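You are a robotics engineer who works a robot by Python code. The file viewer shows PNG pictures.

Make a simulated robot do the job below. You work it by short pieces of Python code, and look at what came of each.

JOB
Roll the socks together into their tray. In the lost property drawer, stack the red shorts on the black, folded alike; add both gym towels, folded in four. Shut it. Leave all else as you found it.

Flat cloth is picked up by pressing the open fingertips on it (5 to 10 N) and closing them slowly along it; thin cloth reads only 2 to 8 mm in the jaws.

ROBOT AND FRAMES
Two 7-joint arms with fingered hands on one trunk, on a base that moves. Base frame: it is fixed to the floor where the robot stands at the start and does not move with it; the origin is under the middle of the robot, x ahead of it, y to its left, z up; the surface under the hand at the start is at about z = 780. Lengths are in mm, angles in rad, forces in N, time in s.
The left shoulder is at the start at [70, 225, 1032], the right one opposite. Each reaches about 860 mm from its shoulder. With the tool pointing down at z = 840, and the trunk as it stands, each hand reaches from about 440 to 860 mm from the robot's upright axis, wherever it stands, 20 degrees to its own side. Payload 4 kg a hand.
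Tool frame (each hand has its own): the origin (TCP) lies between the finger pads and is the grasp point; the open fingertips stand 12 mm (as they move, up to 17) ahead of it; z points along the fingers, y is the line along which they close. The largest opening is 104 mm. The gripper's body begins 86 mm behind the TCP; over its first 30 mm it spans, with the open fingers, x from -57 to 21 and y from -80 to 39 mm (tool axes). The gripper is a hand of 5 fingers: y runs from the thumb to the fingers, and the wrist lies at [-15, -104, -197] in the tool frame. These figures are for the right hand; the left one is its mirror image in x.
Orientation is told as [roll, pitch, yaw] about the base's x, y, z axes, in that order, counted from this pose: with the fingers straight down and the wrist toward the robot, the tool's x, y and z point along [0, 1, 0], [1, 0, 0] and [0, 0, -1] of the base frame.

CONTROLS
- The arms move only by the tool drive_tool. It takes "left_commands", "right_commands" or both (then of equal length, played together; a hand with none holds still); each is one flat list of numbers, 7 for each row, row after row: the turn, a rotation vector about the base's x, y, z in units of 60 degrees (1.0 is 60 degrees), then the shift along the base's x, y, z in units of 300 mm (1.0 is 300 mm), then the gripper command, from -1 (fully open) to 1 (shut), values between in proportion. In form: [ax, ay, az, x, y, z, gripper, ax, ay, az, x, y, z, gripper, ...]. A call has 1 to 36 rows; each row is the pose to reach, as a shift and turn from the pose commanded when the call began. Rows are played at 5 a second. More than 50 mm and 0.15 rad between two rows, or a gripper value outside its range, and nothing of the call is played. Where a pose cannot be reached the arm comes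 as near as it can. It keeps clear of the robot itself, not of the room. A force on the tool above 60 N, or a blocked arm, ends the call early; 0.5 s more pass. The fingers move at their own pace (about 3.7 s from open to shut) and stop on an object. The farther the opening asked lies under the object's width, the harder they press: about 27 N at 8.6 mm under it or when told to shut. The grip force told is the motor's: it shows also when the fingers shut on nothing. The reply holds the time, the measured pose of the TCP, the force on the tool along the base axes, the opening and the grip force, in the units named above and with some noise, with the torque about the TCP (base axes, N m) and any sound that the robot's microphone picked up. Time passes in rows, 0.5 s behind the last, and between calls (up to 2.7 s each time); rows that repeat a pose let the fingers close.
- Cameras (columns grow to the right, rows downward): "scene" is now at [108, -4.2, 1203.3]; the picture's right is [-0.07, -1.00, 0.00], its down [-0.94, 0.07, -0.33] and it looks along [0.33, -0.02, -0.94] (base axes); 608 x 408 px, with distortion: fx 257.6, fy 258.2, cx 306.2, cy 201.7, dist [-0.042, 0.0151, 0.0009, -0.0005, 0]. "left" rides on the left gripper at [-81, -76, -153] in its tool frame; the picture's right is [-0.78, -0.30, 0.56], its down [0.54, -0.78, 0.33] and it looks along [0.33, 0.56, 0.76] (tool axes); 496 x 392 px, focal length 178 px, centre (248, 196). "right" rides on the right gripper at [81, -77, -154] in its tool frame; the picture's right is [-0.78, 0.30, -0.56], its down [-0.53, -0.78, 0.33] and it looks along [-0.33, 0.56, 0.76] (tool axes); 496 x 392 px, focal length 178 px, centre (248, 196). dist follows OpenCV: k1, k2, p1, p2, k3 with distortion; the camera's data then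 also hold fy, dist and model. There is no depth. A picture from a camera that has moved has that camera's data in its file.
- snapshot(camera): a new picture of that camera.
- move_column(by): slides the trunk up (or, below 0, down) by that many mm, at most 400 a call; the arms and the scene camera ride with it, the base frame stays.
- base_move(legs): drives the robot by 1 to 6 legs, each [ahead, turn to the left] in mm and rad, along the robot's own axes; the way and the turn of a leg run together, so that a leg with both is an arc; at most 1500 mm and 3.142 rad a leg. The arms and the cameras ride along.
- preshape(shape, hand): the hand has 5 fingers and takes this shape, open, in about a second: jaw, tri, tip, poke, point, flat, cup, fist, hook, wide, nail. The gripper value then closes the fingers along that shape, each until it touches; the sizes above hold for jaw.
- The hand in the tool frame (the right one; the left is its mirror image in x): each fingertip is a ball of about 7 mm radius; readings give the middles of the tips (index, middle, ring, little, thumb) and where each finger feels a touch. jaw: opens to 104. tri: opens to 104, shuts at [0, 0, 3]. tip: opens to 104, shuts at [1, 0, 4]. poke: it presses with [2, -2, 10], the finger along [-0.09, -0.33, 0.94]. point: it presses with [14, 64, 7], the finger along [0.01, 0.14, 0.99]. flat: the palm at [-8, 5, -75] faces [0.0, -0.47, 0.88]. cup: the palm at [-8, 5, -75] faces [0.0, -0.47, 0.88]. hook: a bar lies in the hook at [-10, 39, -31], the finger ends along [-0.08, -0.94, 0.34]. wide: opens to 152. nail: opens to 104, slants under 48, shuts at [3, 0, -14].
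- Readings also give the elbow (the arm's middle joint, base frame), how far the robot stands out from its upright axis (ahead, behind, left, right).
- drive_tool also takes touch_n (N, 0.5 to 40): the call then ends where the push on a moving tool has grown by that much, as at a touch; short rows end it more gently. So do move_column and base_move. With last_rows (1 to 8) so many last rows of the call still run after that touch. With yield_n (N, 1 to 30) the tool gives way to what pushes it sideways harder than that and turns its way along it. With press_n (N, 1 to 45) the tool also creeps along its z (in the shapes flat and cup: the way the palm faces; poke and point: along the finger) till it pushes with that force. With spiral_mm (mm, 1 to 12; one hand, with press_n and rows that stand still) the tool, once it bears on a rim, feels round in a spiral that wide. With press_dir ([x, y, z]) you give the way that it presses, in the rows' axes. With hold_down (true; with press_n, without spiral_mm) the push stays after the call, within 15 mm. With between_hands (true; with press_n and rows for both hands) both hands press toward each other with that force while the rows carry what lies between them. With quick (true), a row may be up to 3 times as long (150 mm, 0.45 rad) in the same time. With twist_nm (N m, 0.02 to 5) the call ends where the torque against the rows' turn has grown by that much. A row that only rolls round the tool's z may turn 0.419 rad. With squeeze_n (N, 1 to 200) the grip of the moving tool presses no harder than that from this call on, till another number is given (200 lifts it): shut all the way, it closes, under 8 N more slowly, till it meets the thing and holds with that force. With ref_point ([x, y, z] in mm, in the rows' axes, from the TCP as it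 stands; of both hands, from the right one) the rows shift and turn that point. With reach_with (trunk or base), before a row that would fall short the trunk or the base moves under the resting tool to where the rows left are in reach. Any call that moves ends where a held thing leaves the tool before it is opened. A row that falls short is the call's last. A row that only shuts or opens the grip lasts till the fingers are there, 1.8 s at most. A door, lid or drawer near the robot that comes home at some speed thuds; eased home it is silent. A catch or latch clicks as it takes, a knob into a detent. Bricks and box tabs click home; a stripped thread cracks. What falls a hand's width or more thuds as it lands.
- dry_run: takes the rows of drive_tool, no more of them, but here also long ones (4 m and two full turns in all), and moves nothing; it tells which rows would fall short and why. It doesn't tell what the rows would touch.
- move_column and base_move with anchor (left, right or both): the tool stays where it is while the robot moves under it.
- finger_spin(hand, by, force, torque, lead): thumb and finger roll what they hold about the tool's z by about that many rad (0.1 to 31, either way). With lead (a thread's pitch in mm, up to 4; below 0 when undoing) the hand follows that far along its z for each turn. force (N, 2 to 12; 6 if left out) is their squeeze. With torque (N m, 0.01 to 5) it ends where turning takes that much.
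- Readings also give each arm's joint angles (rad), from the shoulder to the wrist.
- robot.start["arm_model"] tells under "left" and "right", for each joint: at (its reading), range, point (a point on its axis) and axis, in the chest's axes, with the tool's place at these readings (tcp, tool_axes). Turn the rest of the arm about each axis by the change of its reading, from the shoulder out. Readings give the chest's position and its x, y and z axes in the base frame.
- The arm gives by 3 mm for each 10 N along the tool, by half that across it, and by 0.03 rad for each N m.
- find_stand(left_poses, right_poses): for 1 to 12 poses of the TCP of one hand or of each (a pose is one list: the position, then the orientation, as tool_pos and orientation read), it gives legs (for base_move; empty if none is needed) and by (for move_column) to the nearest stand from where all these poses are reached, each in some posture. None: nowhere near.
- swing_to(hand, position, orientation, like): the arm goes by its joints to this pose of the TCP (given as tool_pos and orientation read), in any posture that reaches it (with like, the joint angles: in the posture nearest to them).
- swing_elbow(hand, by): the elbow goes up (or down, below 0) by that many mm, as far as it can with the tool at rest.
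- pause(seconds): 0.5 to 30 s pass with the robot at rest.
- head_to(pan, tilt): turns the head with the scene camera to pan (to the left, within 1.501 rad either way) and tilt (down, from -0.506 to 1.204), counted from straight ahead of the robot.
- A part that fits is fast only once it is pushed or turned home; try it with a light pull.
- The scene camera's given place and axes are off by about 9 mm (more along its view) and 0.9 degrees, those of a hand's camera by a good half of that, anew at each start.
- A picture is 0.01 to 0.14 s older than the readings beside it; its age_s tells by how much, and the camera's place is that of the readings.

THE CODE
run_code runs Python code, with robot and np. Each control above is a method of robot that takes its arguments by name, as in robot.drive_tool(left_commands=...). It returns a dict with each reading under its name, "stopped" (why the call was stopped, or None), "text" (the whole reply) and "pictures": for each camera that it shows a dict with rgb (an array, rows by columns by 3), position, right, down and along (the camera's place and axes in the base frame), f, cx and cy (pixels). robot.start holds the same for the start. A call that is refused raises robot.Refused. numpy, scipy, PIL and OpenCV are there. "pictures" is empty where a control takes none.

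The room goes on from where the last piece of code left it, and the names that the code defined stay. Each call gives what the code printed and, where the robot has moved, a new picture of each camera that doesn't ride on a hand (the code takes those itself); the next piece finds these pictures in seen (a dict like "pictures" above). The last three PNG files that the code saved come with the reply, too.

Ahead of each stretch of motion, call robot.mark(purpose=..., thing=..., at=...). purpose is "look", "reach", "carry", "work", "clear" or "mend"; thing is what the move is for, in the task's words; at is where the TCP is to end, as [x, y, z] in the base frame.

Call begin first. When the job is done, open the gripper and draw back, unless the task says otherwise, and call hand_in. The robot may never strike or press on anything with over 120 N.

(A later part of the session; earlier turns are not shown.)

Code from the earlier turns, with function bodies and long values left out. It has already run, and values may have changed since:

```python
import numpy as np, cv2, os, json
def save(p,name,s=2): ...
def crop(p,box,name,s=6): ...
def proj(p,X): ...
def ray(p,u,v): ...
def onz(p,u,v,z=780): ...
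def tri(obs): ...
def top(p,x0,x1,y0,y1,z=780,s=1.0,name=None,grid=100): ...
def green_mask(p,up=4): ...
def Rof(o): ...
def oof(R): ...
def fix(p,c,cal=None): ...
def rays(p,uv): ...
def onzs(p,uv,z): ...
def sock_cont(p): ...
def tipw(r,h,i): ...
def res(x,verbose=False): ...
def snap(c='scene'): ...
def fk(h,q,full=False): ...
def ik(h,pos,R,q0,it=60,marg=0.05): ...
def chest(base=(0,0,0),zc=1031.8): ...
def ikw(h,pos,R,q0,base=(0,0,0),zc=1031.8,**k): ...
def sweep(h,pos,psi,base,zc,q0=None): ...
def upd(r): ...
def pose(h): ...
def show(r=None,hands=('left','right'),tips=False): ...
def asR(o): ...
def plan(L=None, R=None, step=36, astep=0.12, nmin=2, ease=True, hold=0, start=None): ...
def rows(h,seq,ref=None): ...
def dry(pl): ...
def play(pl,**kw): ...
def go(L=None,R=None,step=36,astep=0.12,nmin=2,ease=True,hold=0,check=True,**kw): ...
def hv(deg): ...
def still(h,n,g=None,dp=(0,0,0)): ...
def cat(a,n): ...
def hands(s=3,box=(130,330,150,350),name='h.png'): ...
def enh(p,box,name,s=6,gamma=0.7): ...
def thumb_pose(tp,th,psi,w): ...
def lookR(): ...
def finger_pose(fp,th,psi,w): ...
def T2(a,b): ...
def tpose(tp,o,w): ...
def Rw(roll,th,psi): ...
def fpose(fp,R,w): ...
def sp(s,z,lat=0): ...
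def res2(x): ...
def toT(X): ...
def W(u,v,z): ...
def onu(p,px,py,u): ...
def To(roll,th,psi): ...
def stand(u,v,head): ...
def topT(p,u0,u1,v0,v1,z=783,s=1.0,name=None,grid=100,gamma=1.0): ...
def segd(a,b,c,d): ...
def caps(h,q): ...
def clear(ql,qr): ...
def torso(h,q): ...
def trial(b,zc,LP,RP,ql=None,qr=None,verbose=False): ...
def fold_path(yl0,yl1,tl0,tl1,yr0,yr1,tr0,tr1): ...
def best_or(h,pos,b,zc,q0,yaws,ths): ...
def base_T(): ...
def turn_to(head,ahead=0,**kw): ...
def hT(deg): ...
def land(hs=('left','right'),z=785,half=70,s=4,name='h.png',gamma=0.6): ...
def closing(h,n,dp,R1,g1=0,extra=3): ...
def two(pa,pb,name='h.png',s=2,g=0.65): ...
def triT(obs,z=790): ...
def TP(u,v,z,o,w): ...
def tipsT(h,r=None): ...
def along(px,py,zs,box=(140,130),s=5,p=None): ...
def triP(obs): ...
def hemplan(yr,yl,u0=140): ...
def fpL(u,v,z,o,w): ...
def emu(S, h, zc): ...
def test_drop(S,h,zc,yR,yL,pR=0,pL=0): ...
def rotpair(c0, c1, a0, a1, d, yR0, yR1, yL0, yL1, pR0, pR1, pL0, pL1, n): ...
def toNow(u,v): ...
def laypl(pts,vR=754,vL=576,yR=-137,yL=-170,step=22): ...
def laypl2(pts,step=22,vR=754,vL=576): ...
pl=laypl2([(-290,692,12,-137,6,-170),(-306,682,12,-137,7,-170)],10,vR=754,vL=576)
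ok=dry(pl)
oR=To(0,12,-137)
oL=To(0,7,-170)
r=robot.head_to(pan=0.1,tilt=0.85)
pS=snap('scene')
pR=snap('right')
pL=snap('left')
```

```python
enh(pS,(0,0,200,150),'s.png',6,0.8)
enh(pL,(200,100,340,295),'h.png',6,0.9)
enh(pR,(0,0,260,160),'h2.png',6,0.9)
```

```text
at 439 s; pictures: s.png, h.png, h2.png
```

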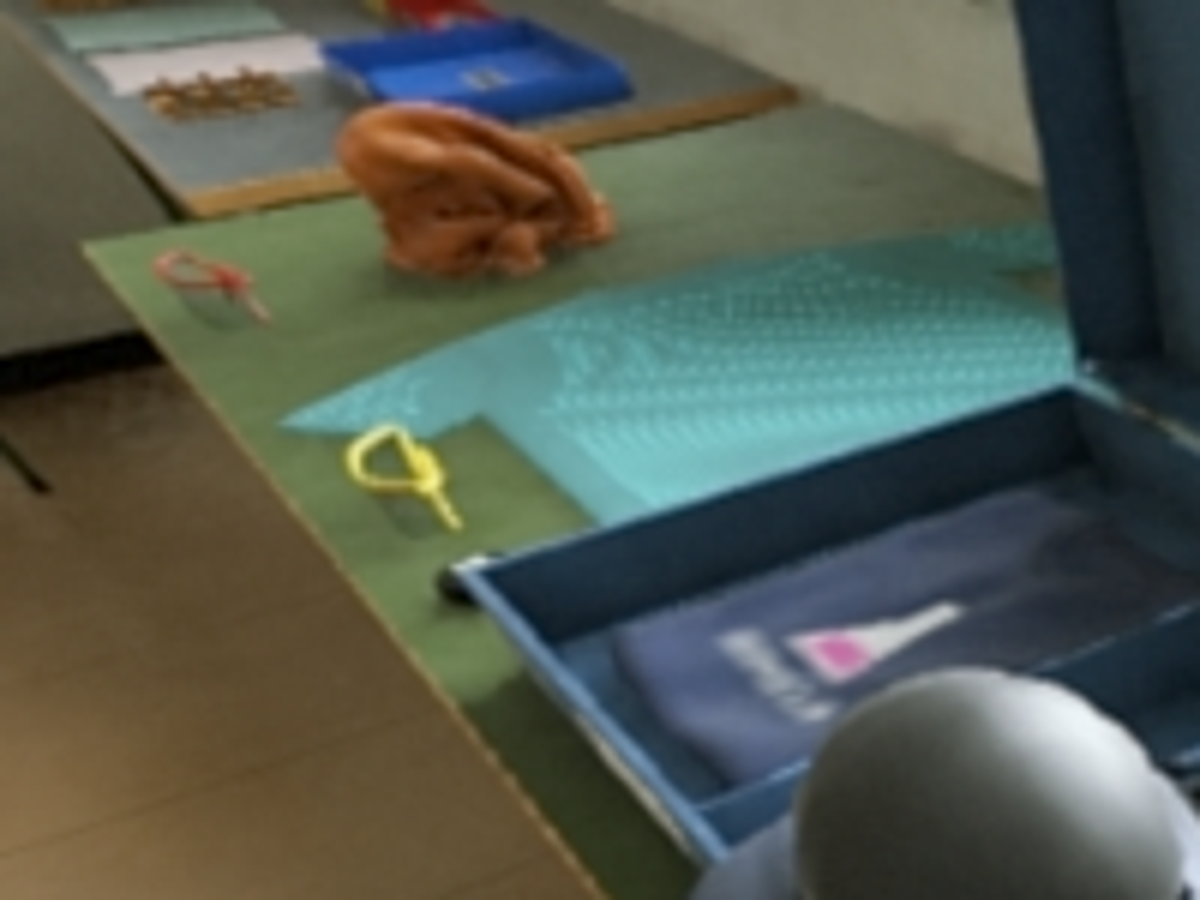

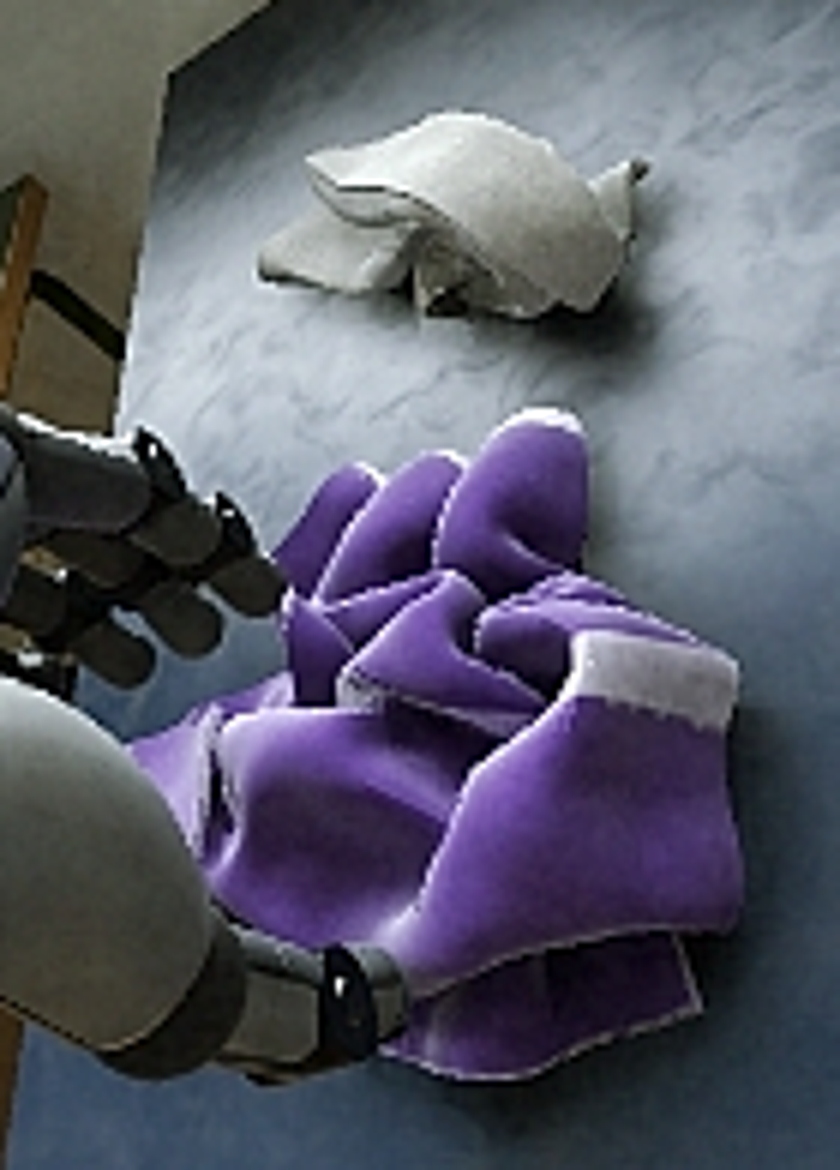

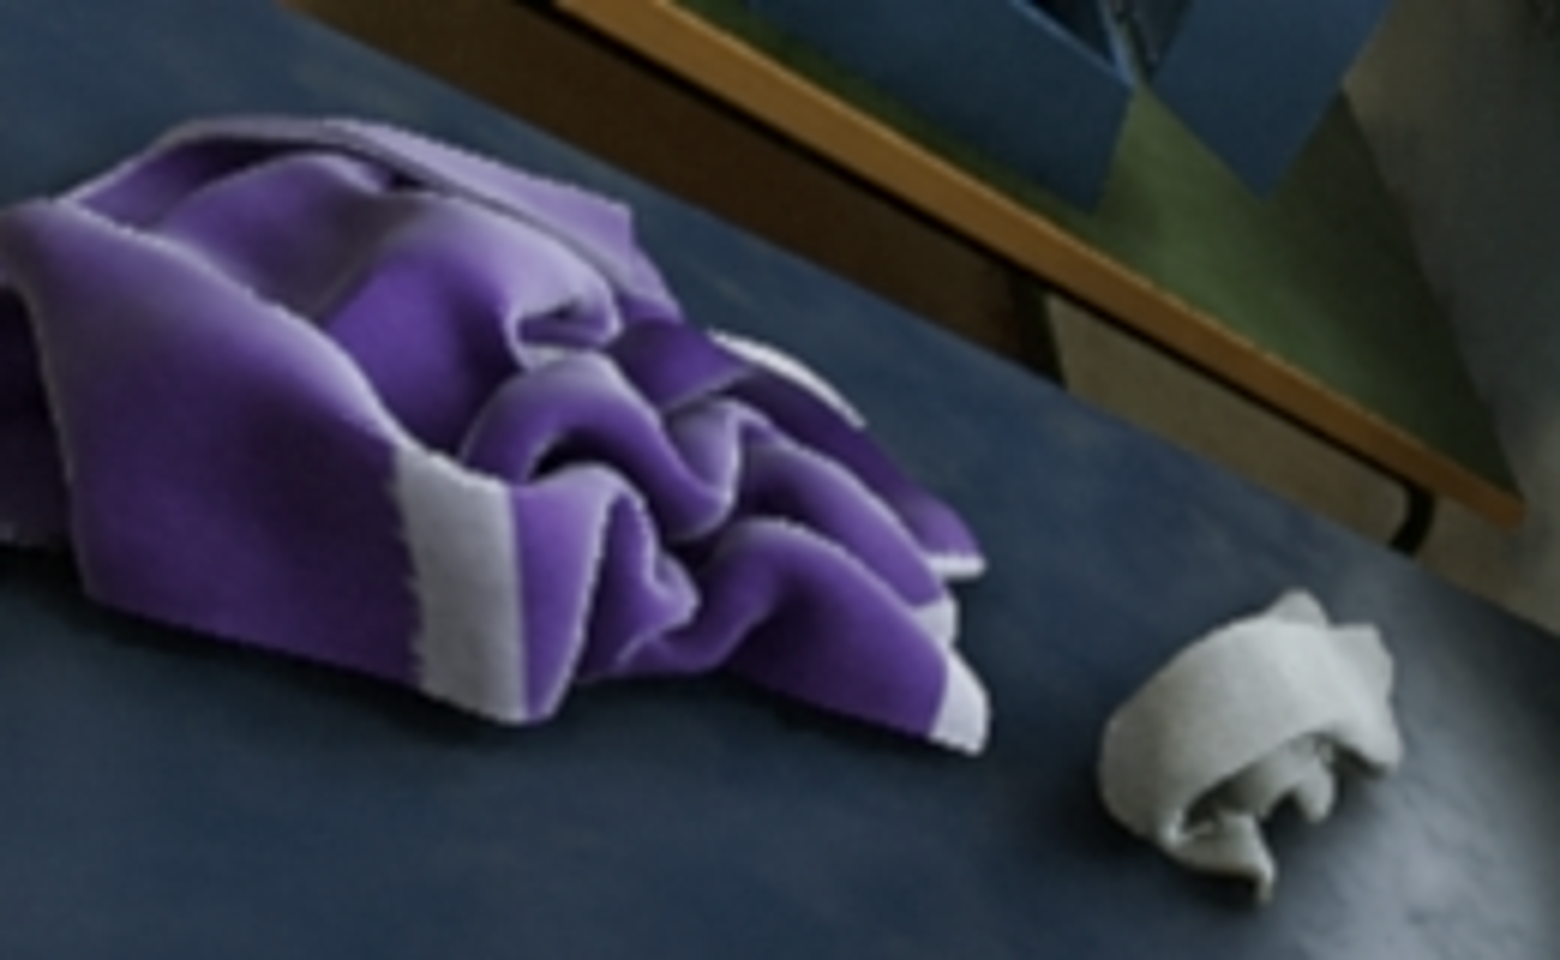

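```python
bl=(200,100); bs=(170,70); br=(0,0)
print('corner',triP([(pL,bl,6,(700,1010)),(pS,bs,5,(480,848))]))
print('edge in',triP([(pL,bl,6,(677,935)),(pS,bs,5,(497,825))]))
print('edge mid',triP([(pL,bl,6,(520,1078)),(pS,bs,5,(385,795))]))
print('flap low',triP([(pL,bl,6,(738,930)),(pS,bs,5,(525,835)),(pR,br,6,(88,598))]))
print('band low',triP([(pL,bl,6,(738,660)),(pS,bs,5,(650,762)),(pR,br,6,(525,722))]))
print('band top',triP([(pL,bl,6,(578,635)),(pS,bs,5,(600,672)),(pR,br,6,(508,488))]))
print('band top2',triP([(pL,bl,6,(560,695)),(pS,bs,5,(570,685)),(pR,br,6,(397,452))]))
print('lobe',triP([(pL,bl,6,(580,415)),(pS,bs,5,(745,612)),(pR,br,6,(982,752))]))
topT(pL,0,560,1400,1800,z=790,s=2,name='t.png',gamma=0.9,grid=50)
topT(pS,0,560,1400,1800,z=790,s=2,name='t2.png',gamma=0.8,grid=50)
```

```text
corner (array([  63.6, 1515.3,  786.1]), [0.8, 0.8])
edge in (array([  82.3, 1520.7,  782.3]), [2.0, 2.0])
edge mid (array([  46.5, 1563.9,  801. ]), [0.0, 0.0])
flap low (array([  81.9, 1500.4,  793. ]), [0.8, 0.4, 0.5])
band low (array([ 155.9, 1485.4,  797.9]), [1.1, 1.7, 1.4])
band top (array([ 153.2, 1516.3,  844.2]), [1.2, 1.4, 1.1])
band top2 (array([ 136. , 1521.7,  842.9]), [1.5, 0.6, 2.1])
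lobe (array([ 276.1, 1526.1,  787.9]), [2.4, 3.2, 2.9])
at 439 s; pictures: t.png, t2.png
```

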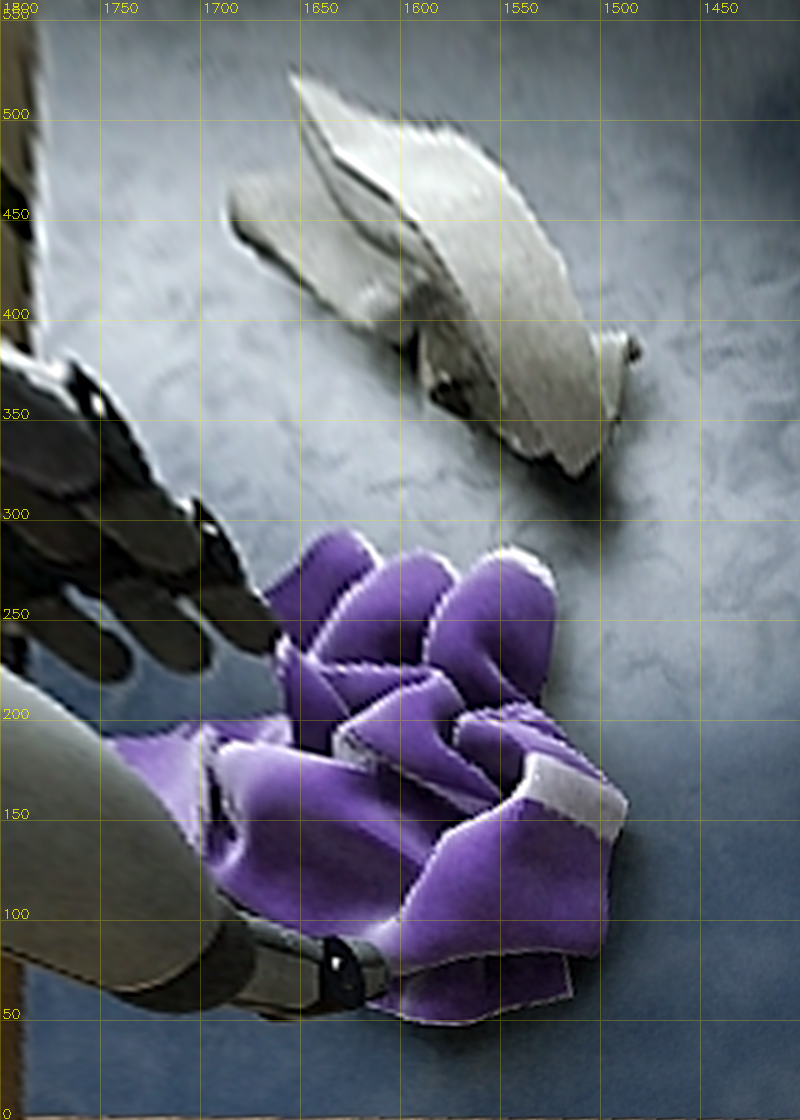

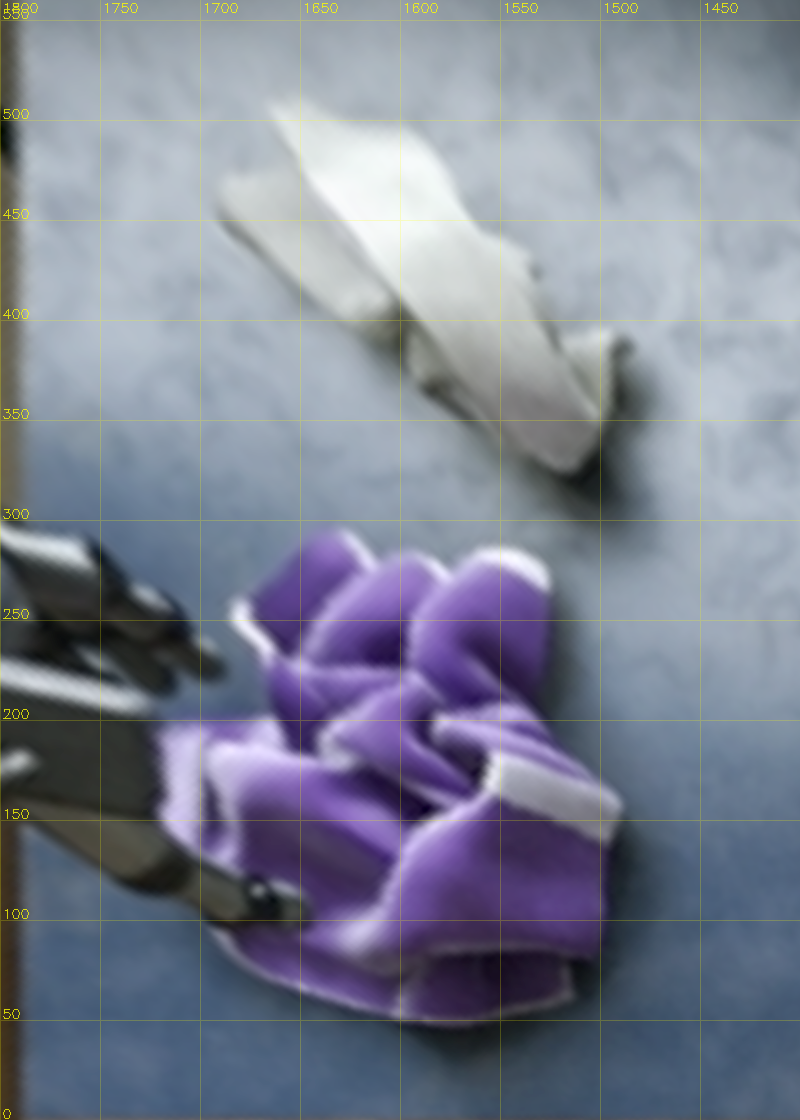

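```python
o=To(0,-28,22)
robot.mark(purpose="reach",thing="corner of the purple gym towel",at=[float(a) for a in TP(58,1541,790,o,22)[0]])
r=go(L=[TP(15,1524,850,To(0,-22,21),40),TP(28,1530,795,o,26)],step=28); show(r,('left',)); print(tipsT('left'))
pL=snap('left'); pR=snap('right'); pS=snap('scene')
enh(pL,(150,130,370,350),'h.png',5,0.8)
enh(pR,(0,0,200,160),'h2.png',5,0.8)
```

```text
t 441.2 stopped: None | base [-104.9, 439.4, 0.946] chest z 1131.6
  left [30.4, 943.4, 806.8] [  0.1 -28.1  38.4] F [0.2, -0.5, 1.3] w 26.7 gf 0.0 elb [-428.0, 784.0, 904.0]
  * left joints allow a turn about the tool's z of [0.873, -1.571]
[[63.2, 1536.9, 811.2], [58.1, 1553.3, 814.0], [50.5, 1568.0, 816.4], [40.1, 1581.3, 828.0], [28.9, 1530.4, 796.1]]
at 441 s; pictures: scene, h.png, h2.png
```

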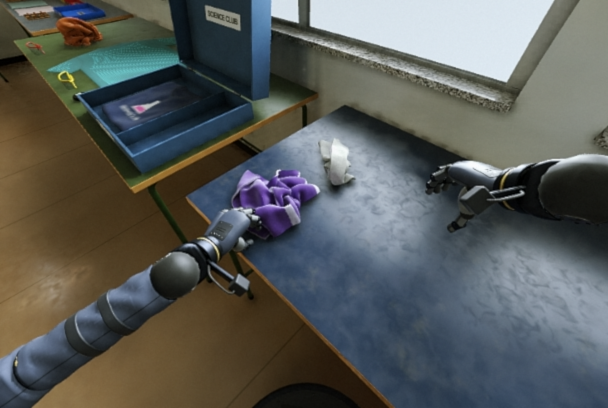

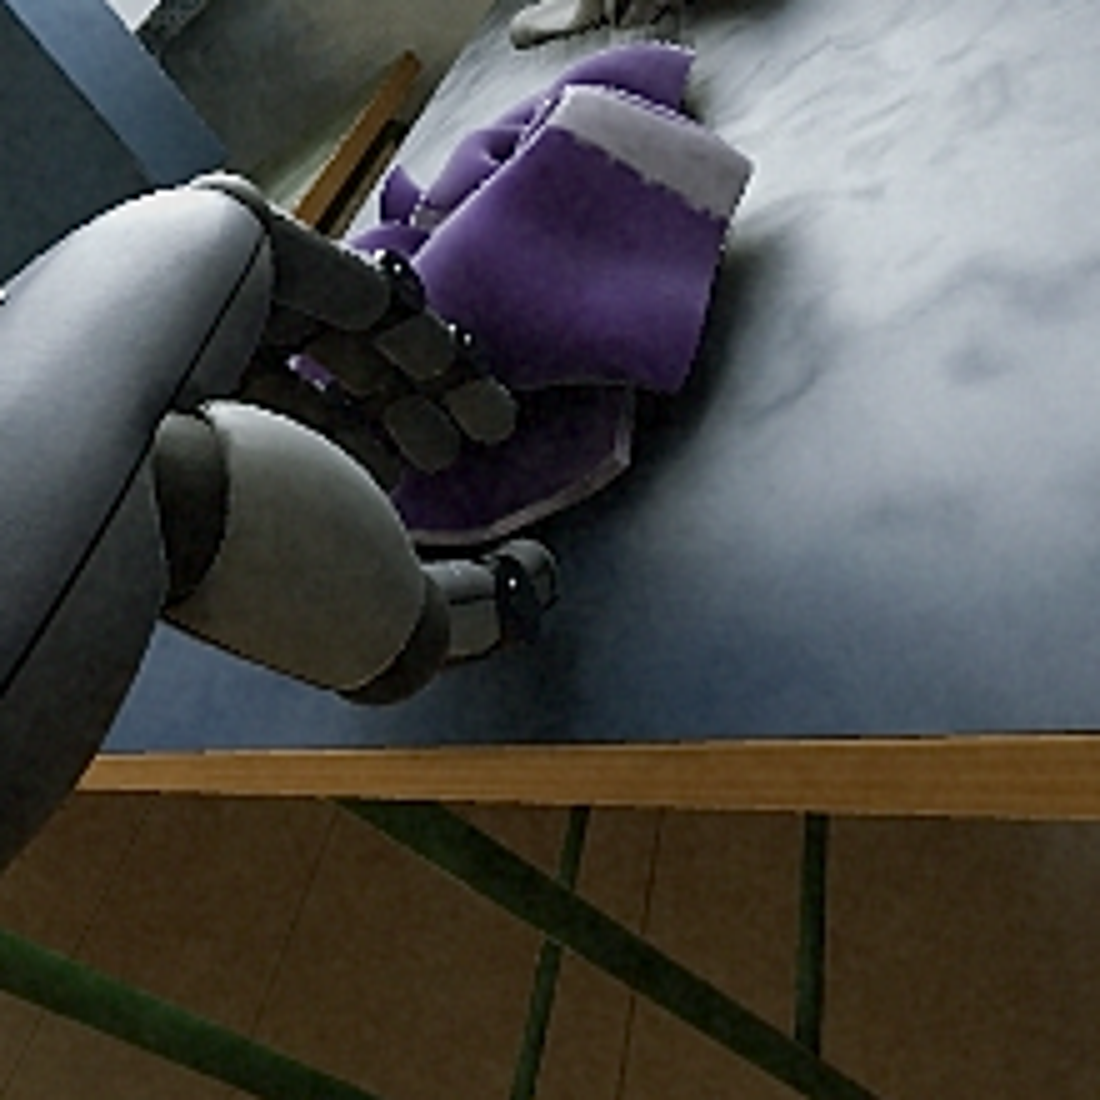

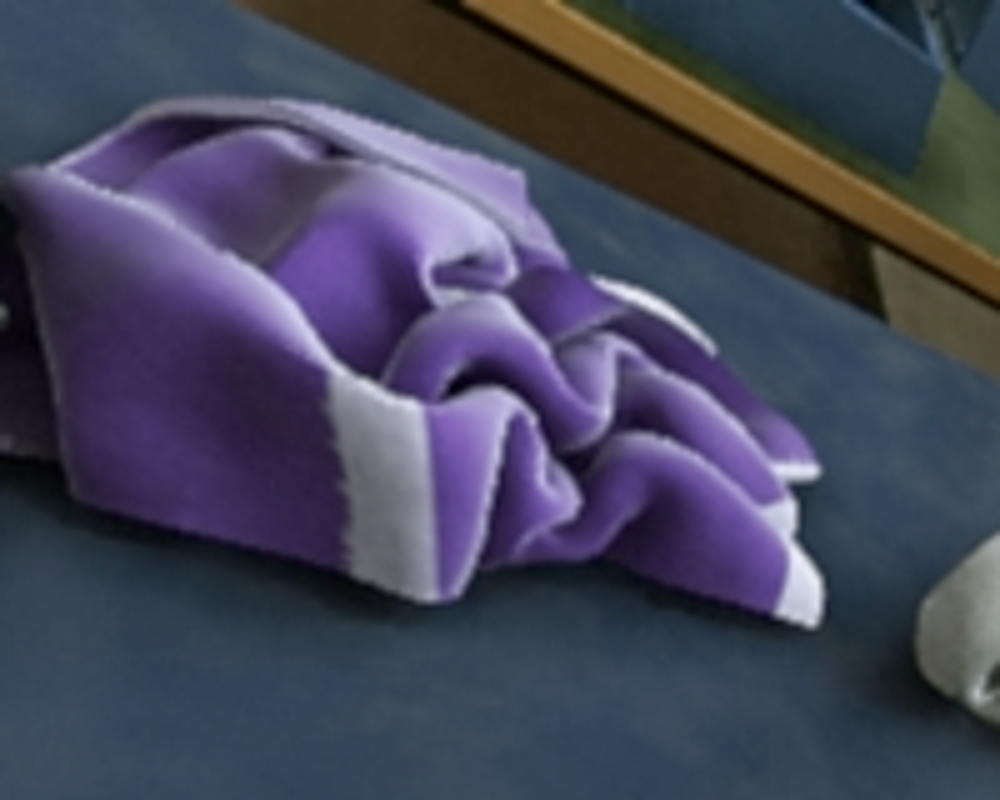

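```python
for n,px,py in [('corner',628,463),('e1',560,502),('e2',490,537),('e3',420,542),('upper',540,385),('upperc',682,390)]:
    print(n,[(z,np.round(toT(onz(pL,150+px/5-0.5,130+py/5-0.5,z))[:2]).tolist()) for z in (782,788,794,800,806,815,825)])
```

```text
corner [(782, [70.0, 1519.0]), (788, [64.0, 1513.0]), (794, [58.0, 1508.0]), (800, [52.0, 1502.0]), (806, [46.0, 1497.0]), (815, [37.0, 1488.0]), (825, [27.0, 1479.0])]
e1 [(782, [63.0, 1539.0]), (788, [57.0, 1532.0]), (794, [52.0, 1526.0]), (800, [46.0, 1519.0]), (806, [41.0, 1513.0]), (815, [32.0, 1503.0]), (825, [23.0, 1492.0])]
e2 [(782, [57.0, 1561.0]), (788, [52.0, 1553.0]), (794, [46.0, 1546.0]), (800, [41.0, 1539.0]), (806, [36.0, 1531.0]), (815, [28.0, 1520.0]), (825, [19.0, 1507.0])]
e3 [(782, [61.0, 1591.0]), (788, [56.0, 1582.0]), (794, [50.0, 1573.0]), (800, [45.0, 1564.0]), (806, [39.0, 1555.0]), (815, [31.0, 1542.0]), (825, [21.0, 1527.0])]
upper [(782, [112.0, 1561.0]), (788, [104.0, 1553.0]), (794, [96.0, 1546.0]), (800, [88.0, 1538.0]), (806, [80.0, 1531.0]), (815, [68.0, 1520.0]), (825, [55.0, 1507.0])]
upperc [(782, [90.0, 1507.0]), (788, [83.0, 1502.0]), (794, [76.0, 1497.0]), (800, [69.0, 1492.0]), (806, [62.0, 1487.0]), (815, [52.0, 1479.0]), (825, [41.0, 1471.0])]
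at 441 s; pictures: none, as the robot has not moved
```

```python
o=To(0,-13,22)
seq=[TP(32,1533,793,To(0,-24,22),24),TP(36,1535,790.5,To(0,-19,22),23),TP(40,1537,789.3,To(0,-15,22),23),TP(42,1538,789.0,o,23)]
seq+=[TP(43+1.6*i,1538.5+0.65*i,789.0,To(0,-13-0.8*i,22),w) for i,w in enumerate(np.linspace(20,4,7))]
seq+=[(seq[-1][0],seq[-1][1],0)]*3
print(dry({'left':seq}))
r=play({'left':seq},squeeze_n=16); show(r,('left',),tips=True); print(tipsT('left'))
pL=snap('left'); enh(pL,(180,160,340,320),'h.png',6,0.7)
```

```text
(True, 14, ['every row is in reach'])
t 445.3 stopped: None | base [-104.9, 439.4, 0.946] chest z 1131.7
  left [43.7, 956.9, 794.9] [  0.1 -17.6  38.7] F [0.9, -0.3, 2.4] w 0.0 gf 16.6 elb [-394.0, 823.0, 909.0]
    tips [[-7.9, 2.5, 4.2], [10.8, -0.3, 4.0], [26.8, -0.1, 0.1], [42.6, 2.0, -12.8], [1.0, -1.5, 2.8]] q [0.236, 0.822, -0.621, 2.159, 0.244, -0.969, 0.707]
  * left_mean force [1.44, 0.39, 2.61]
  * right_mean force [0.15, -0.81, 1.27]
  * left joints allow a turn about the tool's z of [4.538, -1.745]
[[66.6, 1539.3, 791.6], [57.0, 1555.6, 791.0], [50.1, 1570.0, 794.8], [42.4, 1583.9, 807.8], [59.3, 1545.9, 791.8]]
at 446 s; pictures: scene, h.png
```

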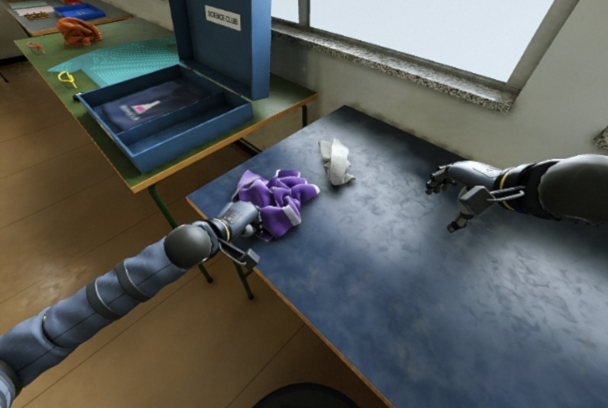

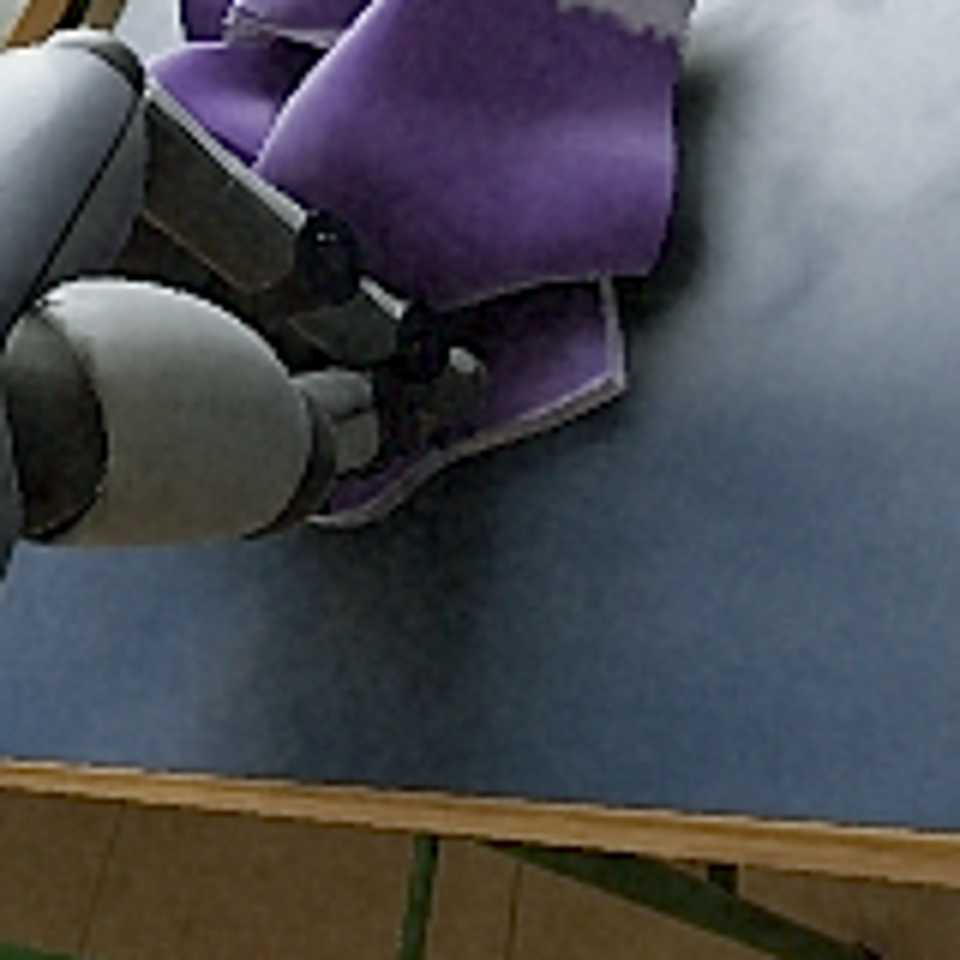

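```python
robot.mark(purpose="mend",thing="corner of the purple gym towel",at=[float(a) for a in W(6,1538,794)])
P,Rm=pose('left')
d=W(-52,-6,0)-W(0,0,0)
seq=[(P+np.array([0,0,-1.5]),Rm,0)]*2+[(P+d*(i+1)/7+np.array([0,0,-1.5]),Rm,0) for i in range(7)]
print(dry({'left':seq}))
r=play({'left':seq},press_n=5); show(r,('left',)); print(tipsT('left'))
pL=snap('left'); enh(pL,(160,120,360,320),'h.png',5,0.7)
pS=snap('scene'); enh(pS,(170,140,340,290),'s.png',5,0.8)
```

```text
(True, 9, ['every row is in reach'])
t 448.0 stopped: None | base [-104.8, 439.4, 0.946] chest z 1131.7
  left [-1.7, 938.1, 793.4] [  0.3 -18.1  38.6] F [3.3, 0.0, 10.7] w 0.0 gf 15.9 elb [-443.0, 806.0, 935.0]
  * left joints allow a turn about the tool's z of [4.712, -1.92]
[[16.3, 1531.5, 790.8], [9.2, 1551.3, 789.6], [1.2, 1565.0, 793.4], [-6.6, 1578.8, 806.4], [14.8, 1541.2, 793.1]]
at 448 s; pictures: scene, h.png, s.png
```

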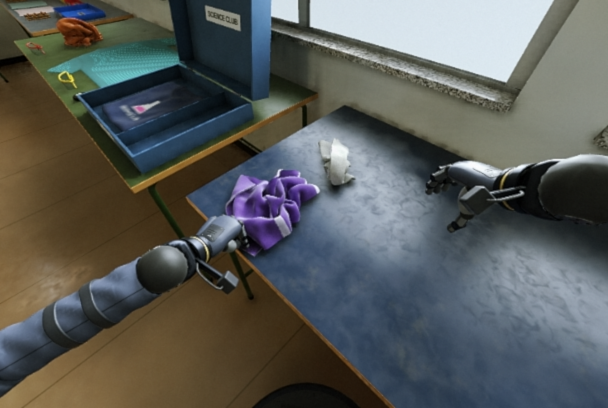

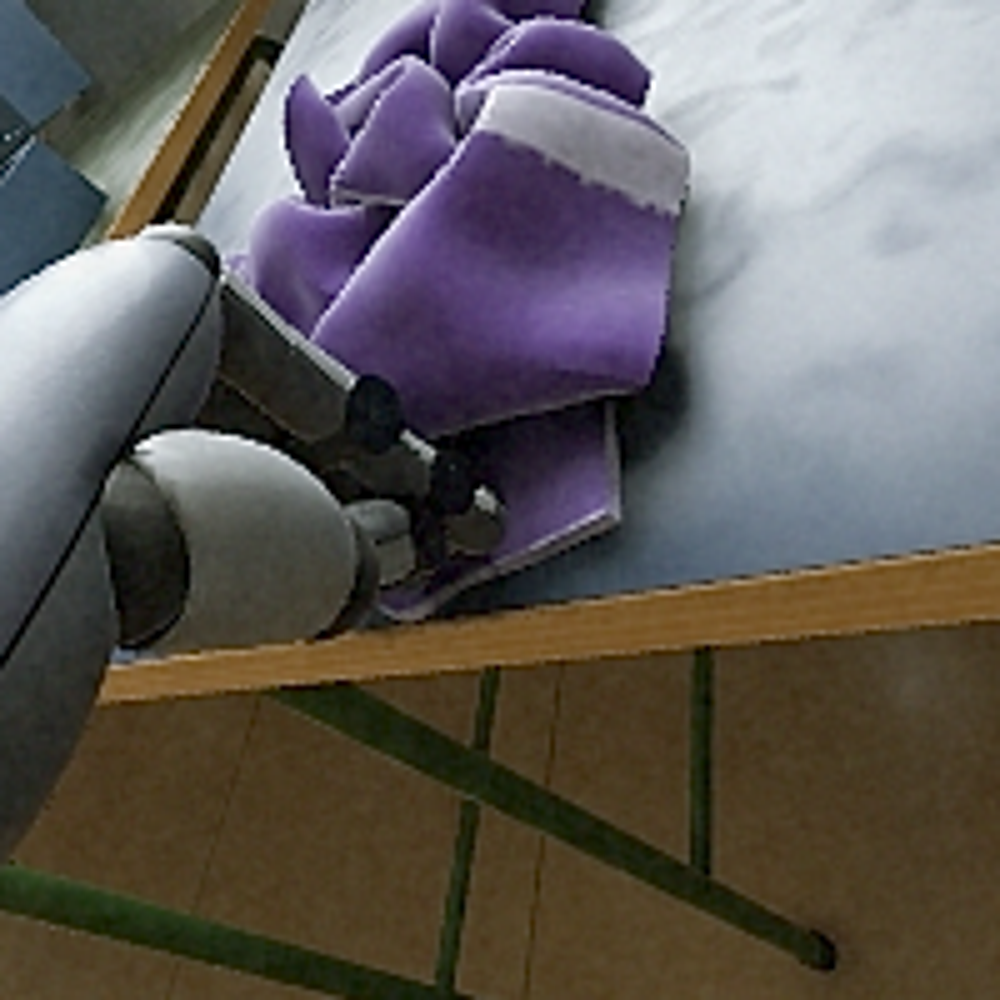

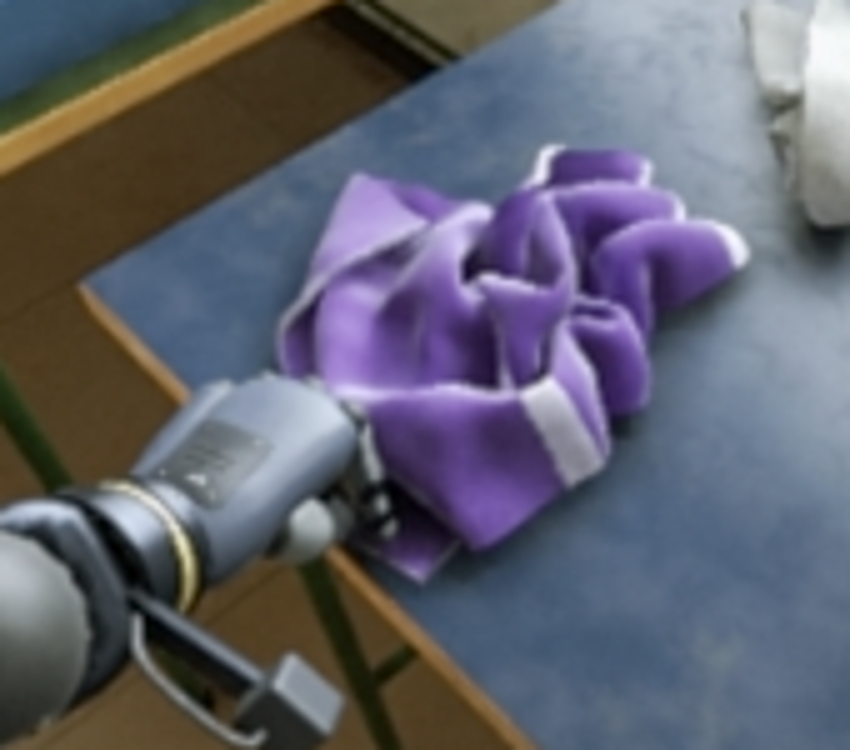

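```python
for n,px,py in [('corner',620,523),('e2',470,585),('tabedge',700,583),('tabedge2',400,622),('upper',560,408)]:
    print(n,[(z,np.round(toT(onz(pL,160+px/5-0.5,120+py/5-0.5,z))[:2]).tolist()) for z in (781,786,794,802)])
def FP(u,v,z,o,w):
    return (W(u,v,z)-o@np.array([0,w/2+7.5,4.0]),o,w)
o=To(0,-38,12)
seq=[FP(14,1539,800,To(0,-19,21),6),FP(14,1537,810,To(0,-22,19),12),FP(13,1534,813,To(0,-27,17),18),FP(13,1532,812,To(0,-32,14),24),FP(15,1530,808,o,30),FP(20,1528,803,o,36),FP(27,1527,798,o,42),FP(32,1527,793,o,44),FP(32,1527,790.5,o,44)]
for s in seq: print(np.round(toT(s[0]+s[1]@np.array([0,-s[2]/2-7.5,2.5]))),end=' ')
print(dry({'left':seq}))
```

```text
corner [(781, [19.0, 1500.0]), (786, [16.0, 1496.0]), (794, [11.0, 1491.0]), (802, [5.0, 1486.0])]
e2 [(781, [10.0, 1539.0]), (786, [8.0, 1534.0]), (794, [3.0, 1527.0]), (802, [-2.0, 1519.0])]
tabedge [(781, [3.0, 1481.0]), (786, [-0.0, 1479.0]), (794, [-4.0, 1475.0]), (802, [-8.0, 1471.0])]
tabedge2 [(781, [4.0, 1559.0]), (786, [1.0, 1554.0]), (794, [-3.0, 1545.0]), (802, [-8.0, 1537.0])]
upper [(781, [55.0, 1519.0]), (786, [50.0, 1515.0]), (794, [43.0, 1509.0]), (802, [36.0, 1503.0])]
[  -5. 1532.  795.] [ -10. 1529.  801.] [ -16. 1525.  799.] [ -20. 1524.  793.] [ -21. 1522.  781.] [ -20. 1519.  773.] [ -18. 1517.  764.] [ -14. 1517.  758.] [ -14. 1517.  755.] (True, 9, ['every row is in reach'])
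at 448 s; pictures: scene
```

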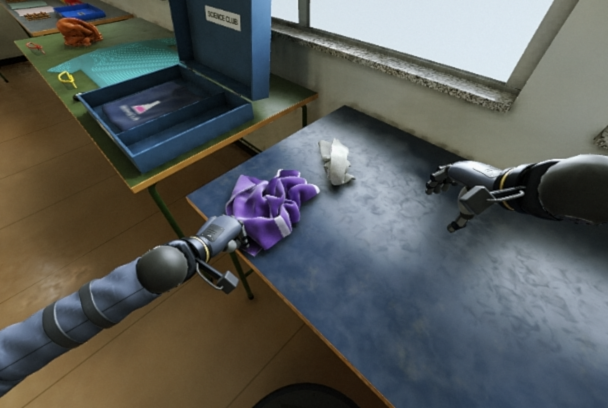

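```python
o=To(0,-38,12)
seq=[FP(14,1539,800,To(0,-19,21),6),FP(14,1536,810,To(0,-22,19),12),FP(13,1531,813,To(0,-27,17),18),FP(13,1527,812,To(0,-32,14),24),FP(15,1523,808,o,30),FP(20,1521,803,o,36),FP(27,1520,798,o,42),FP(34,1520,793,o,45),FP(35,1520,790,o,45),FP(35,1520,789,o,45)]
r=play({'left':seq}); show(r,('left',)); print(tipsT('left'))
pL=snap('left'); enh(pL,(160,120,360,320),'h2.png',4,0.7)
```

```text
t 450.7 stopped: None | base [-104.9, 439.4, 0.946] chest z 1131.8
  left [3.4, 912.4, 772.2] [ -0.5 -38.4  29. ] F [0.2, 0.2, 8.5] w 48.1 gf 0.0 elb [-471.0, 721.0, 908.0]
  * left joints allow a turn about the tool's z of [4.712, -1.222]
[[38.0, 1514.3, 790.0], [34.6, 1530.6, 789.2], [26.1, 1546.6, 791.3], [17.0, 1560.1, 800.3], [-12.7, 1508.8, 751.1]]
at 451 s; pictures: scene, h2.png
```

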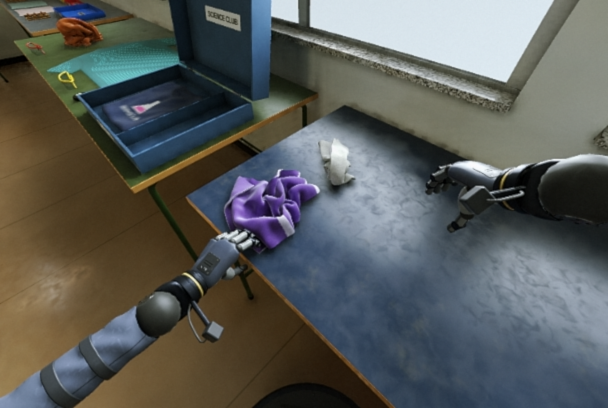

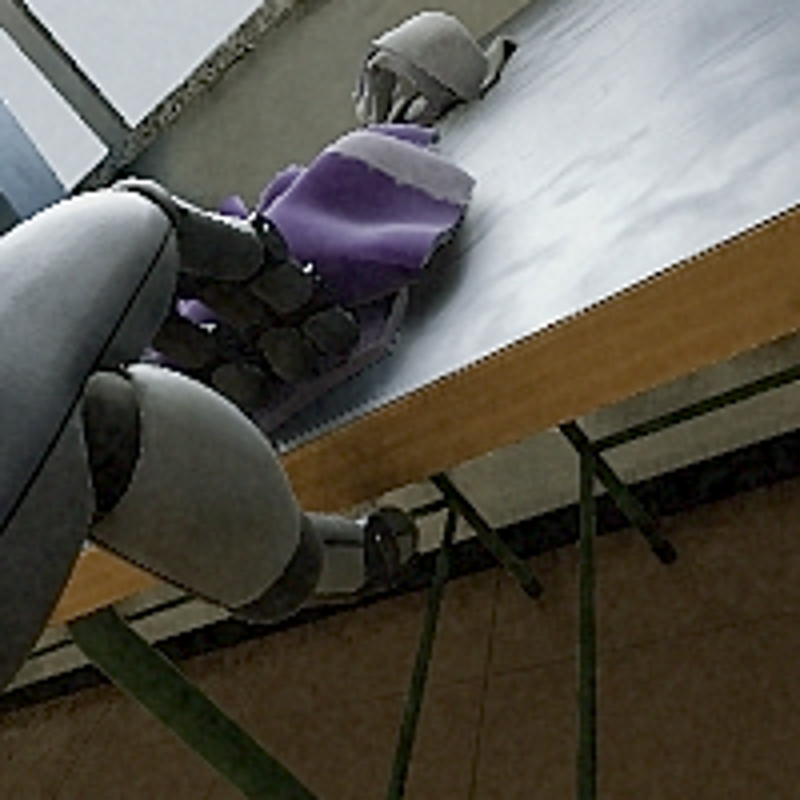

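```python
r=play({'left':[FP(35-29*(i+1)/5,1520,789.3,o,46) for i in range(5)]}); show(r,('left',)); print(tipsT('left'))
pL=snap('left'); enh(pL,(180,140,340,300),'h.png',6,0.6)
pS=snap('scene'); enh(pS,(200,190,310,300),'s.png',7,0.7)
```

```text
t 452.3 stopped: None | base [-104.8, 439.4, 0.946] chest z 1131.8
  left [-23.5, 904.7, 774.2] [  0.1 -38.   28.3] F [3.5, 0.8, 10.4] w 45.5 gf 0.1 elb [-492.0, 705.0, 925.0]
  * left joints allow a turn about the tool's z of [4.712, -1.222]
[[6.8, 1515.1, 788.7], [3.9, 1531.4, 789.8], [-1.9, 1546.9, 793.3], [-10.4, 1560.2, 802.5], [-41.1, 1509.9, 753.0]]
at 452 s; pictures: scene, h.png, s.png
```

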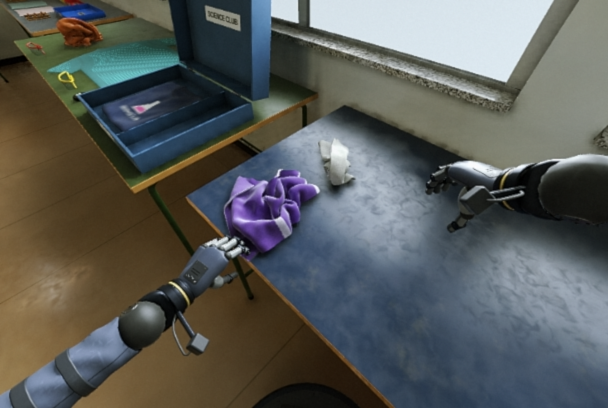

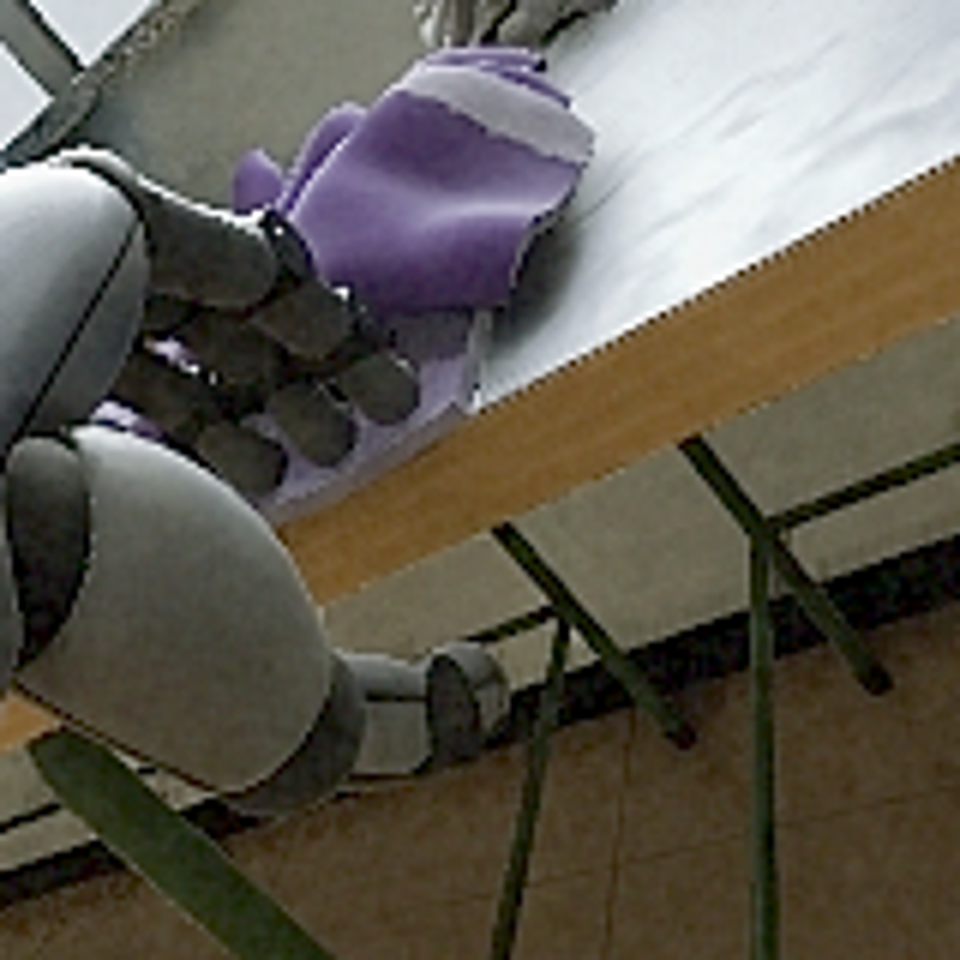

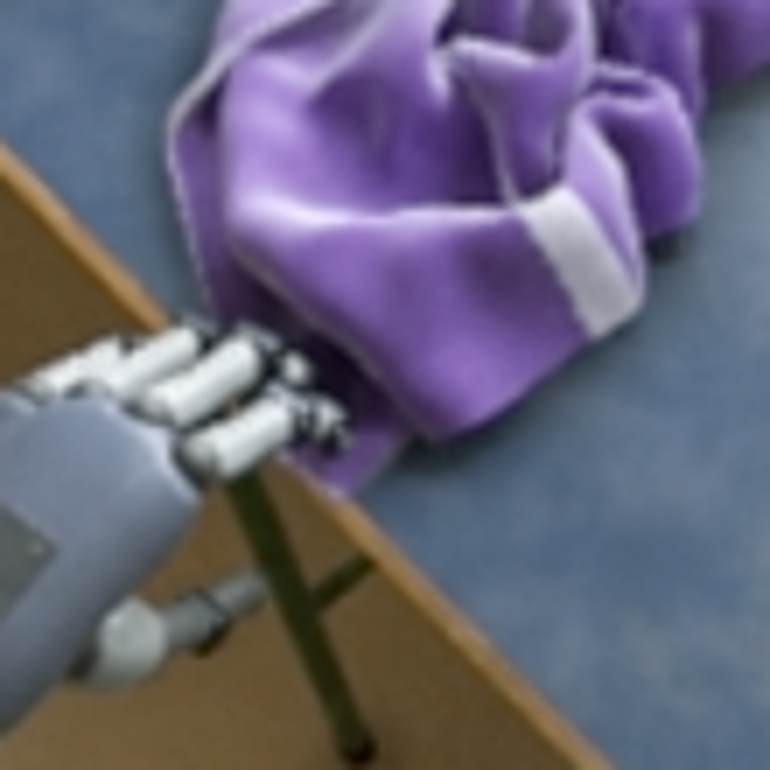

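```python
o=To(0,-38,6)
seq=[FP(6,1520,796,To(0,-38,10),46),FP(8,1520,803,To(0,-38,8),46),FP(18,1520,803,o,46),FP(26,1520,799,o,46),FP(28,1520,793,o,46),FP(28,1520,789.8,o,46),FP(28,1520,789.8,o,46)]
r=play({'left':seq}); show(r,('left',)); print(tipsT('left'))
pL=snap('left'); enh(pL,(180,140,340,300),'h2.png',5,0.6)
```

```text
t 453.8 stopped: None | base [-104.9, 439.4, 0.946] chest z 1131.9
  left [-6.1, 913.0, 773.5] [  0.2 -37.9  22.7] F [-1.2, -0.6, 7.3] w 46.7 gf 0.1 elb [-484.0, 747.0, 936.0]
  * left joints allow a turn about the tool's z of [4.538, -1.571]
[[27.2, 1514.5, 789.2], [26.7, 1531.6, 789.1], [20.2, 1548.0, 792.6], [13.1, 1562.1, 801.8], [-22.5, 1515.0, 752.3]]
at 454 s; pictures: scene, h2.png
```

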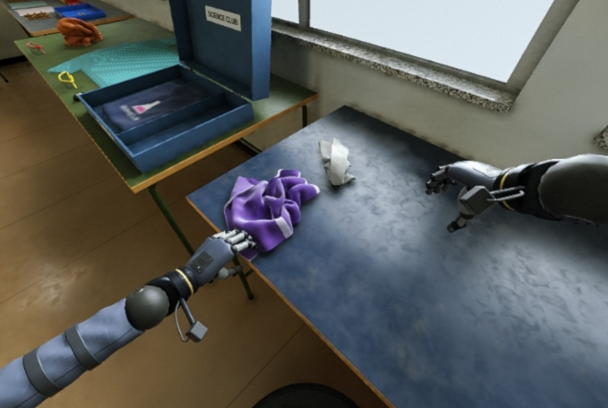

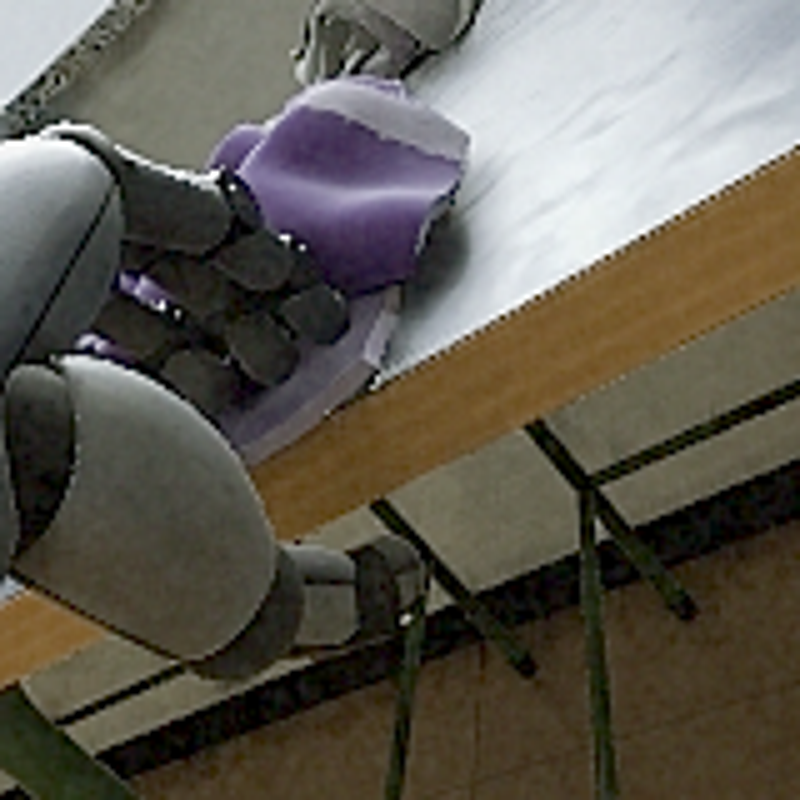

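```python
seq=[FP(28-23*(i+1)/4,1520,789.8,o,46-2*i) for i in range(4)]
for i,w in enumerate(np.linspace(34,3,7)):
    seq.append(FP(4.5-0.9*i,1520,789.8,To(0,-38-1.3*(i+1),6),w))
seq+=[(seq[-1][0],seq[-1][1],0)]*3
print(dry({'left':seq}))
r=play({'left':seq},squeeze_n=18); show(r,('left',),tips=True); print(tipsT('left'))
pL=snap('left'); enh(pL,(180,140,340,300),'h.png',6,0.6)
```

```text
(True, 14, ['every row is in reach'])
t 457.1 stopped: None | base [-104.8, 439.4, 0.946] chest z 1131.7
  left [-14.9, 911.8, 785.5] [ -0.3 -47.   22.5] F [1.7, -0.6, 6.1] w 6.4 gf 17.5 elb [-485.0, 698.0, 915.0]
    tips [[-6.4, 10.8, 4.4], [10.9, 11.0, 2.6], [27.7, 7.4, 0.6], [42.2, 7.4, -12.7], [0.5, -2.3, 0.9]] q [-0.454, 0.801, -0.178, 2.073, -0.225, 0.106, 0.82]
  * left_mean force [1.71, -0.72, 6.17]
  * right_mean force [0.23, -0.25, 0.7]
  * left joints allow a turn about the tool's z of [4.014, -1.396]
[[2.3, 1513.4, 790.4], [-0.5, 1530.6, 791.7], [-6.1, 1546.9, 790.4], [-17.2, 1560.4, 799.4], [-9.8, 1519.2, 783.2]]
at 457 s; pictures: scene, h.png
```

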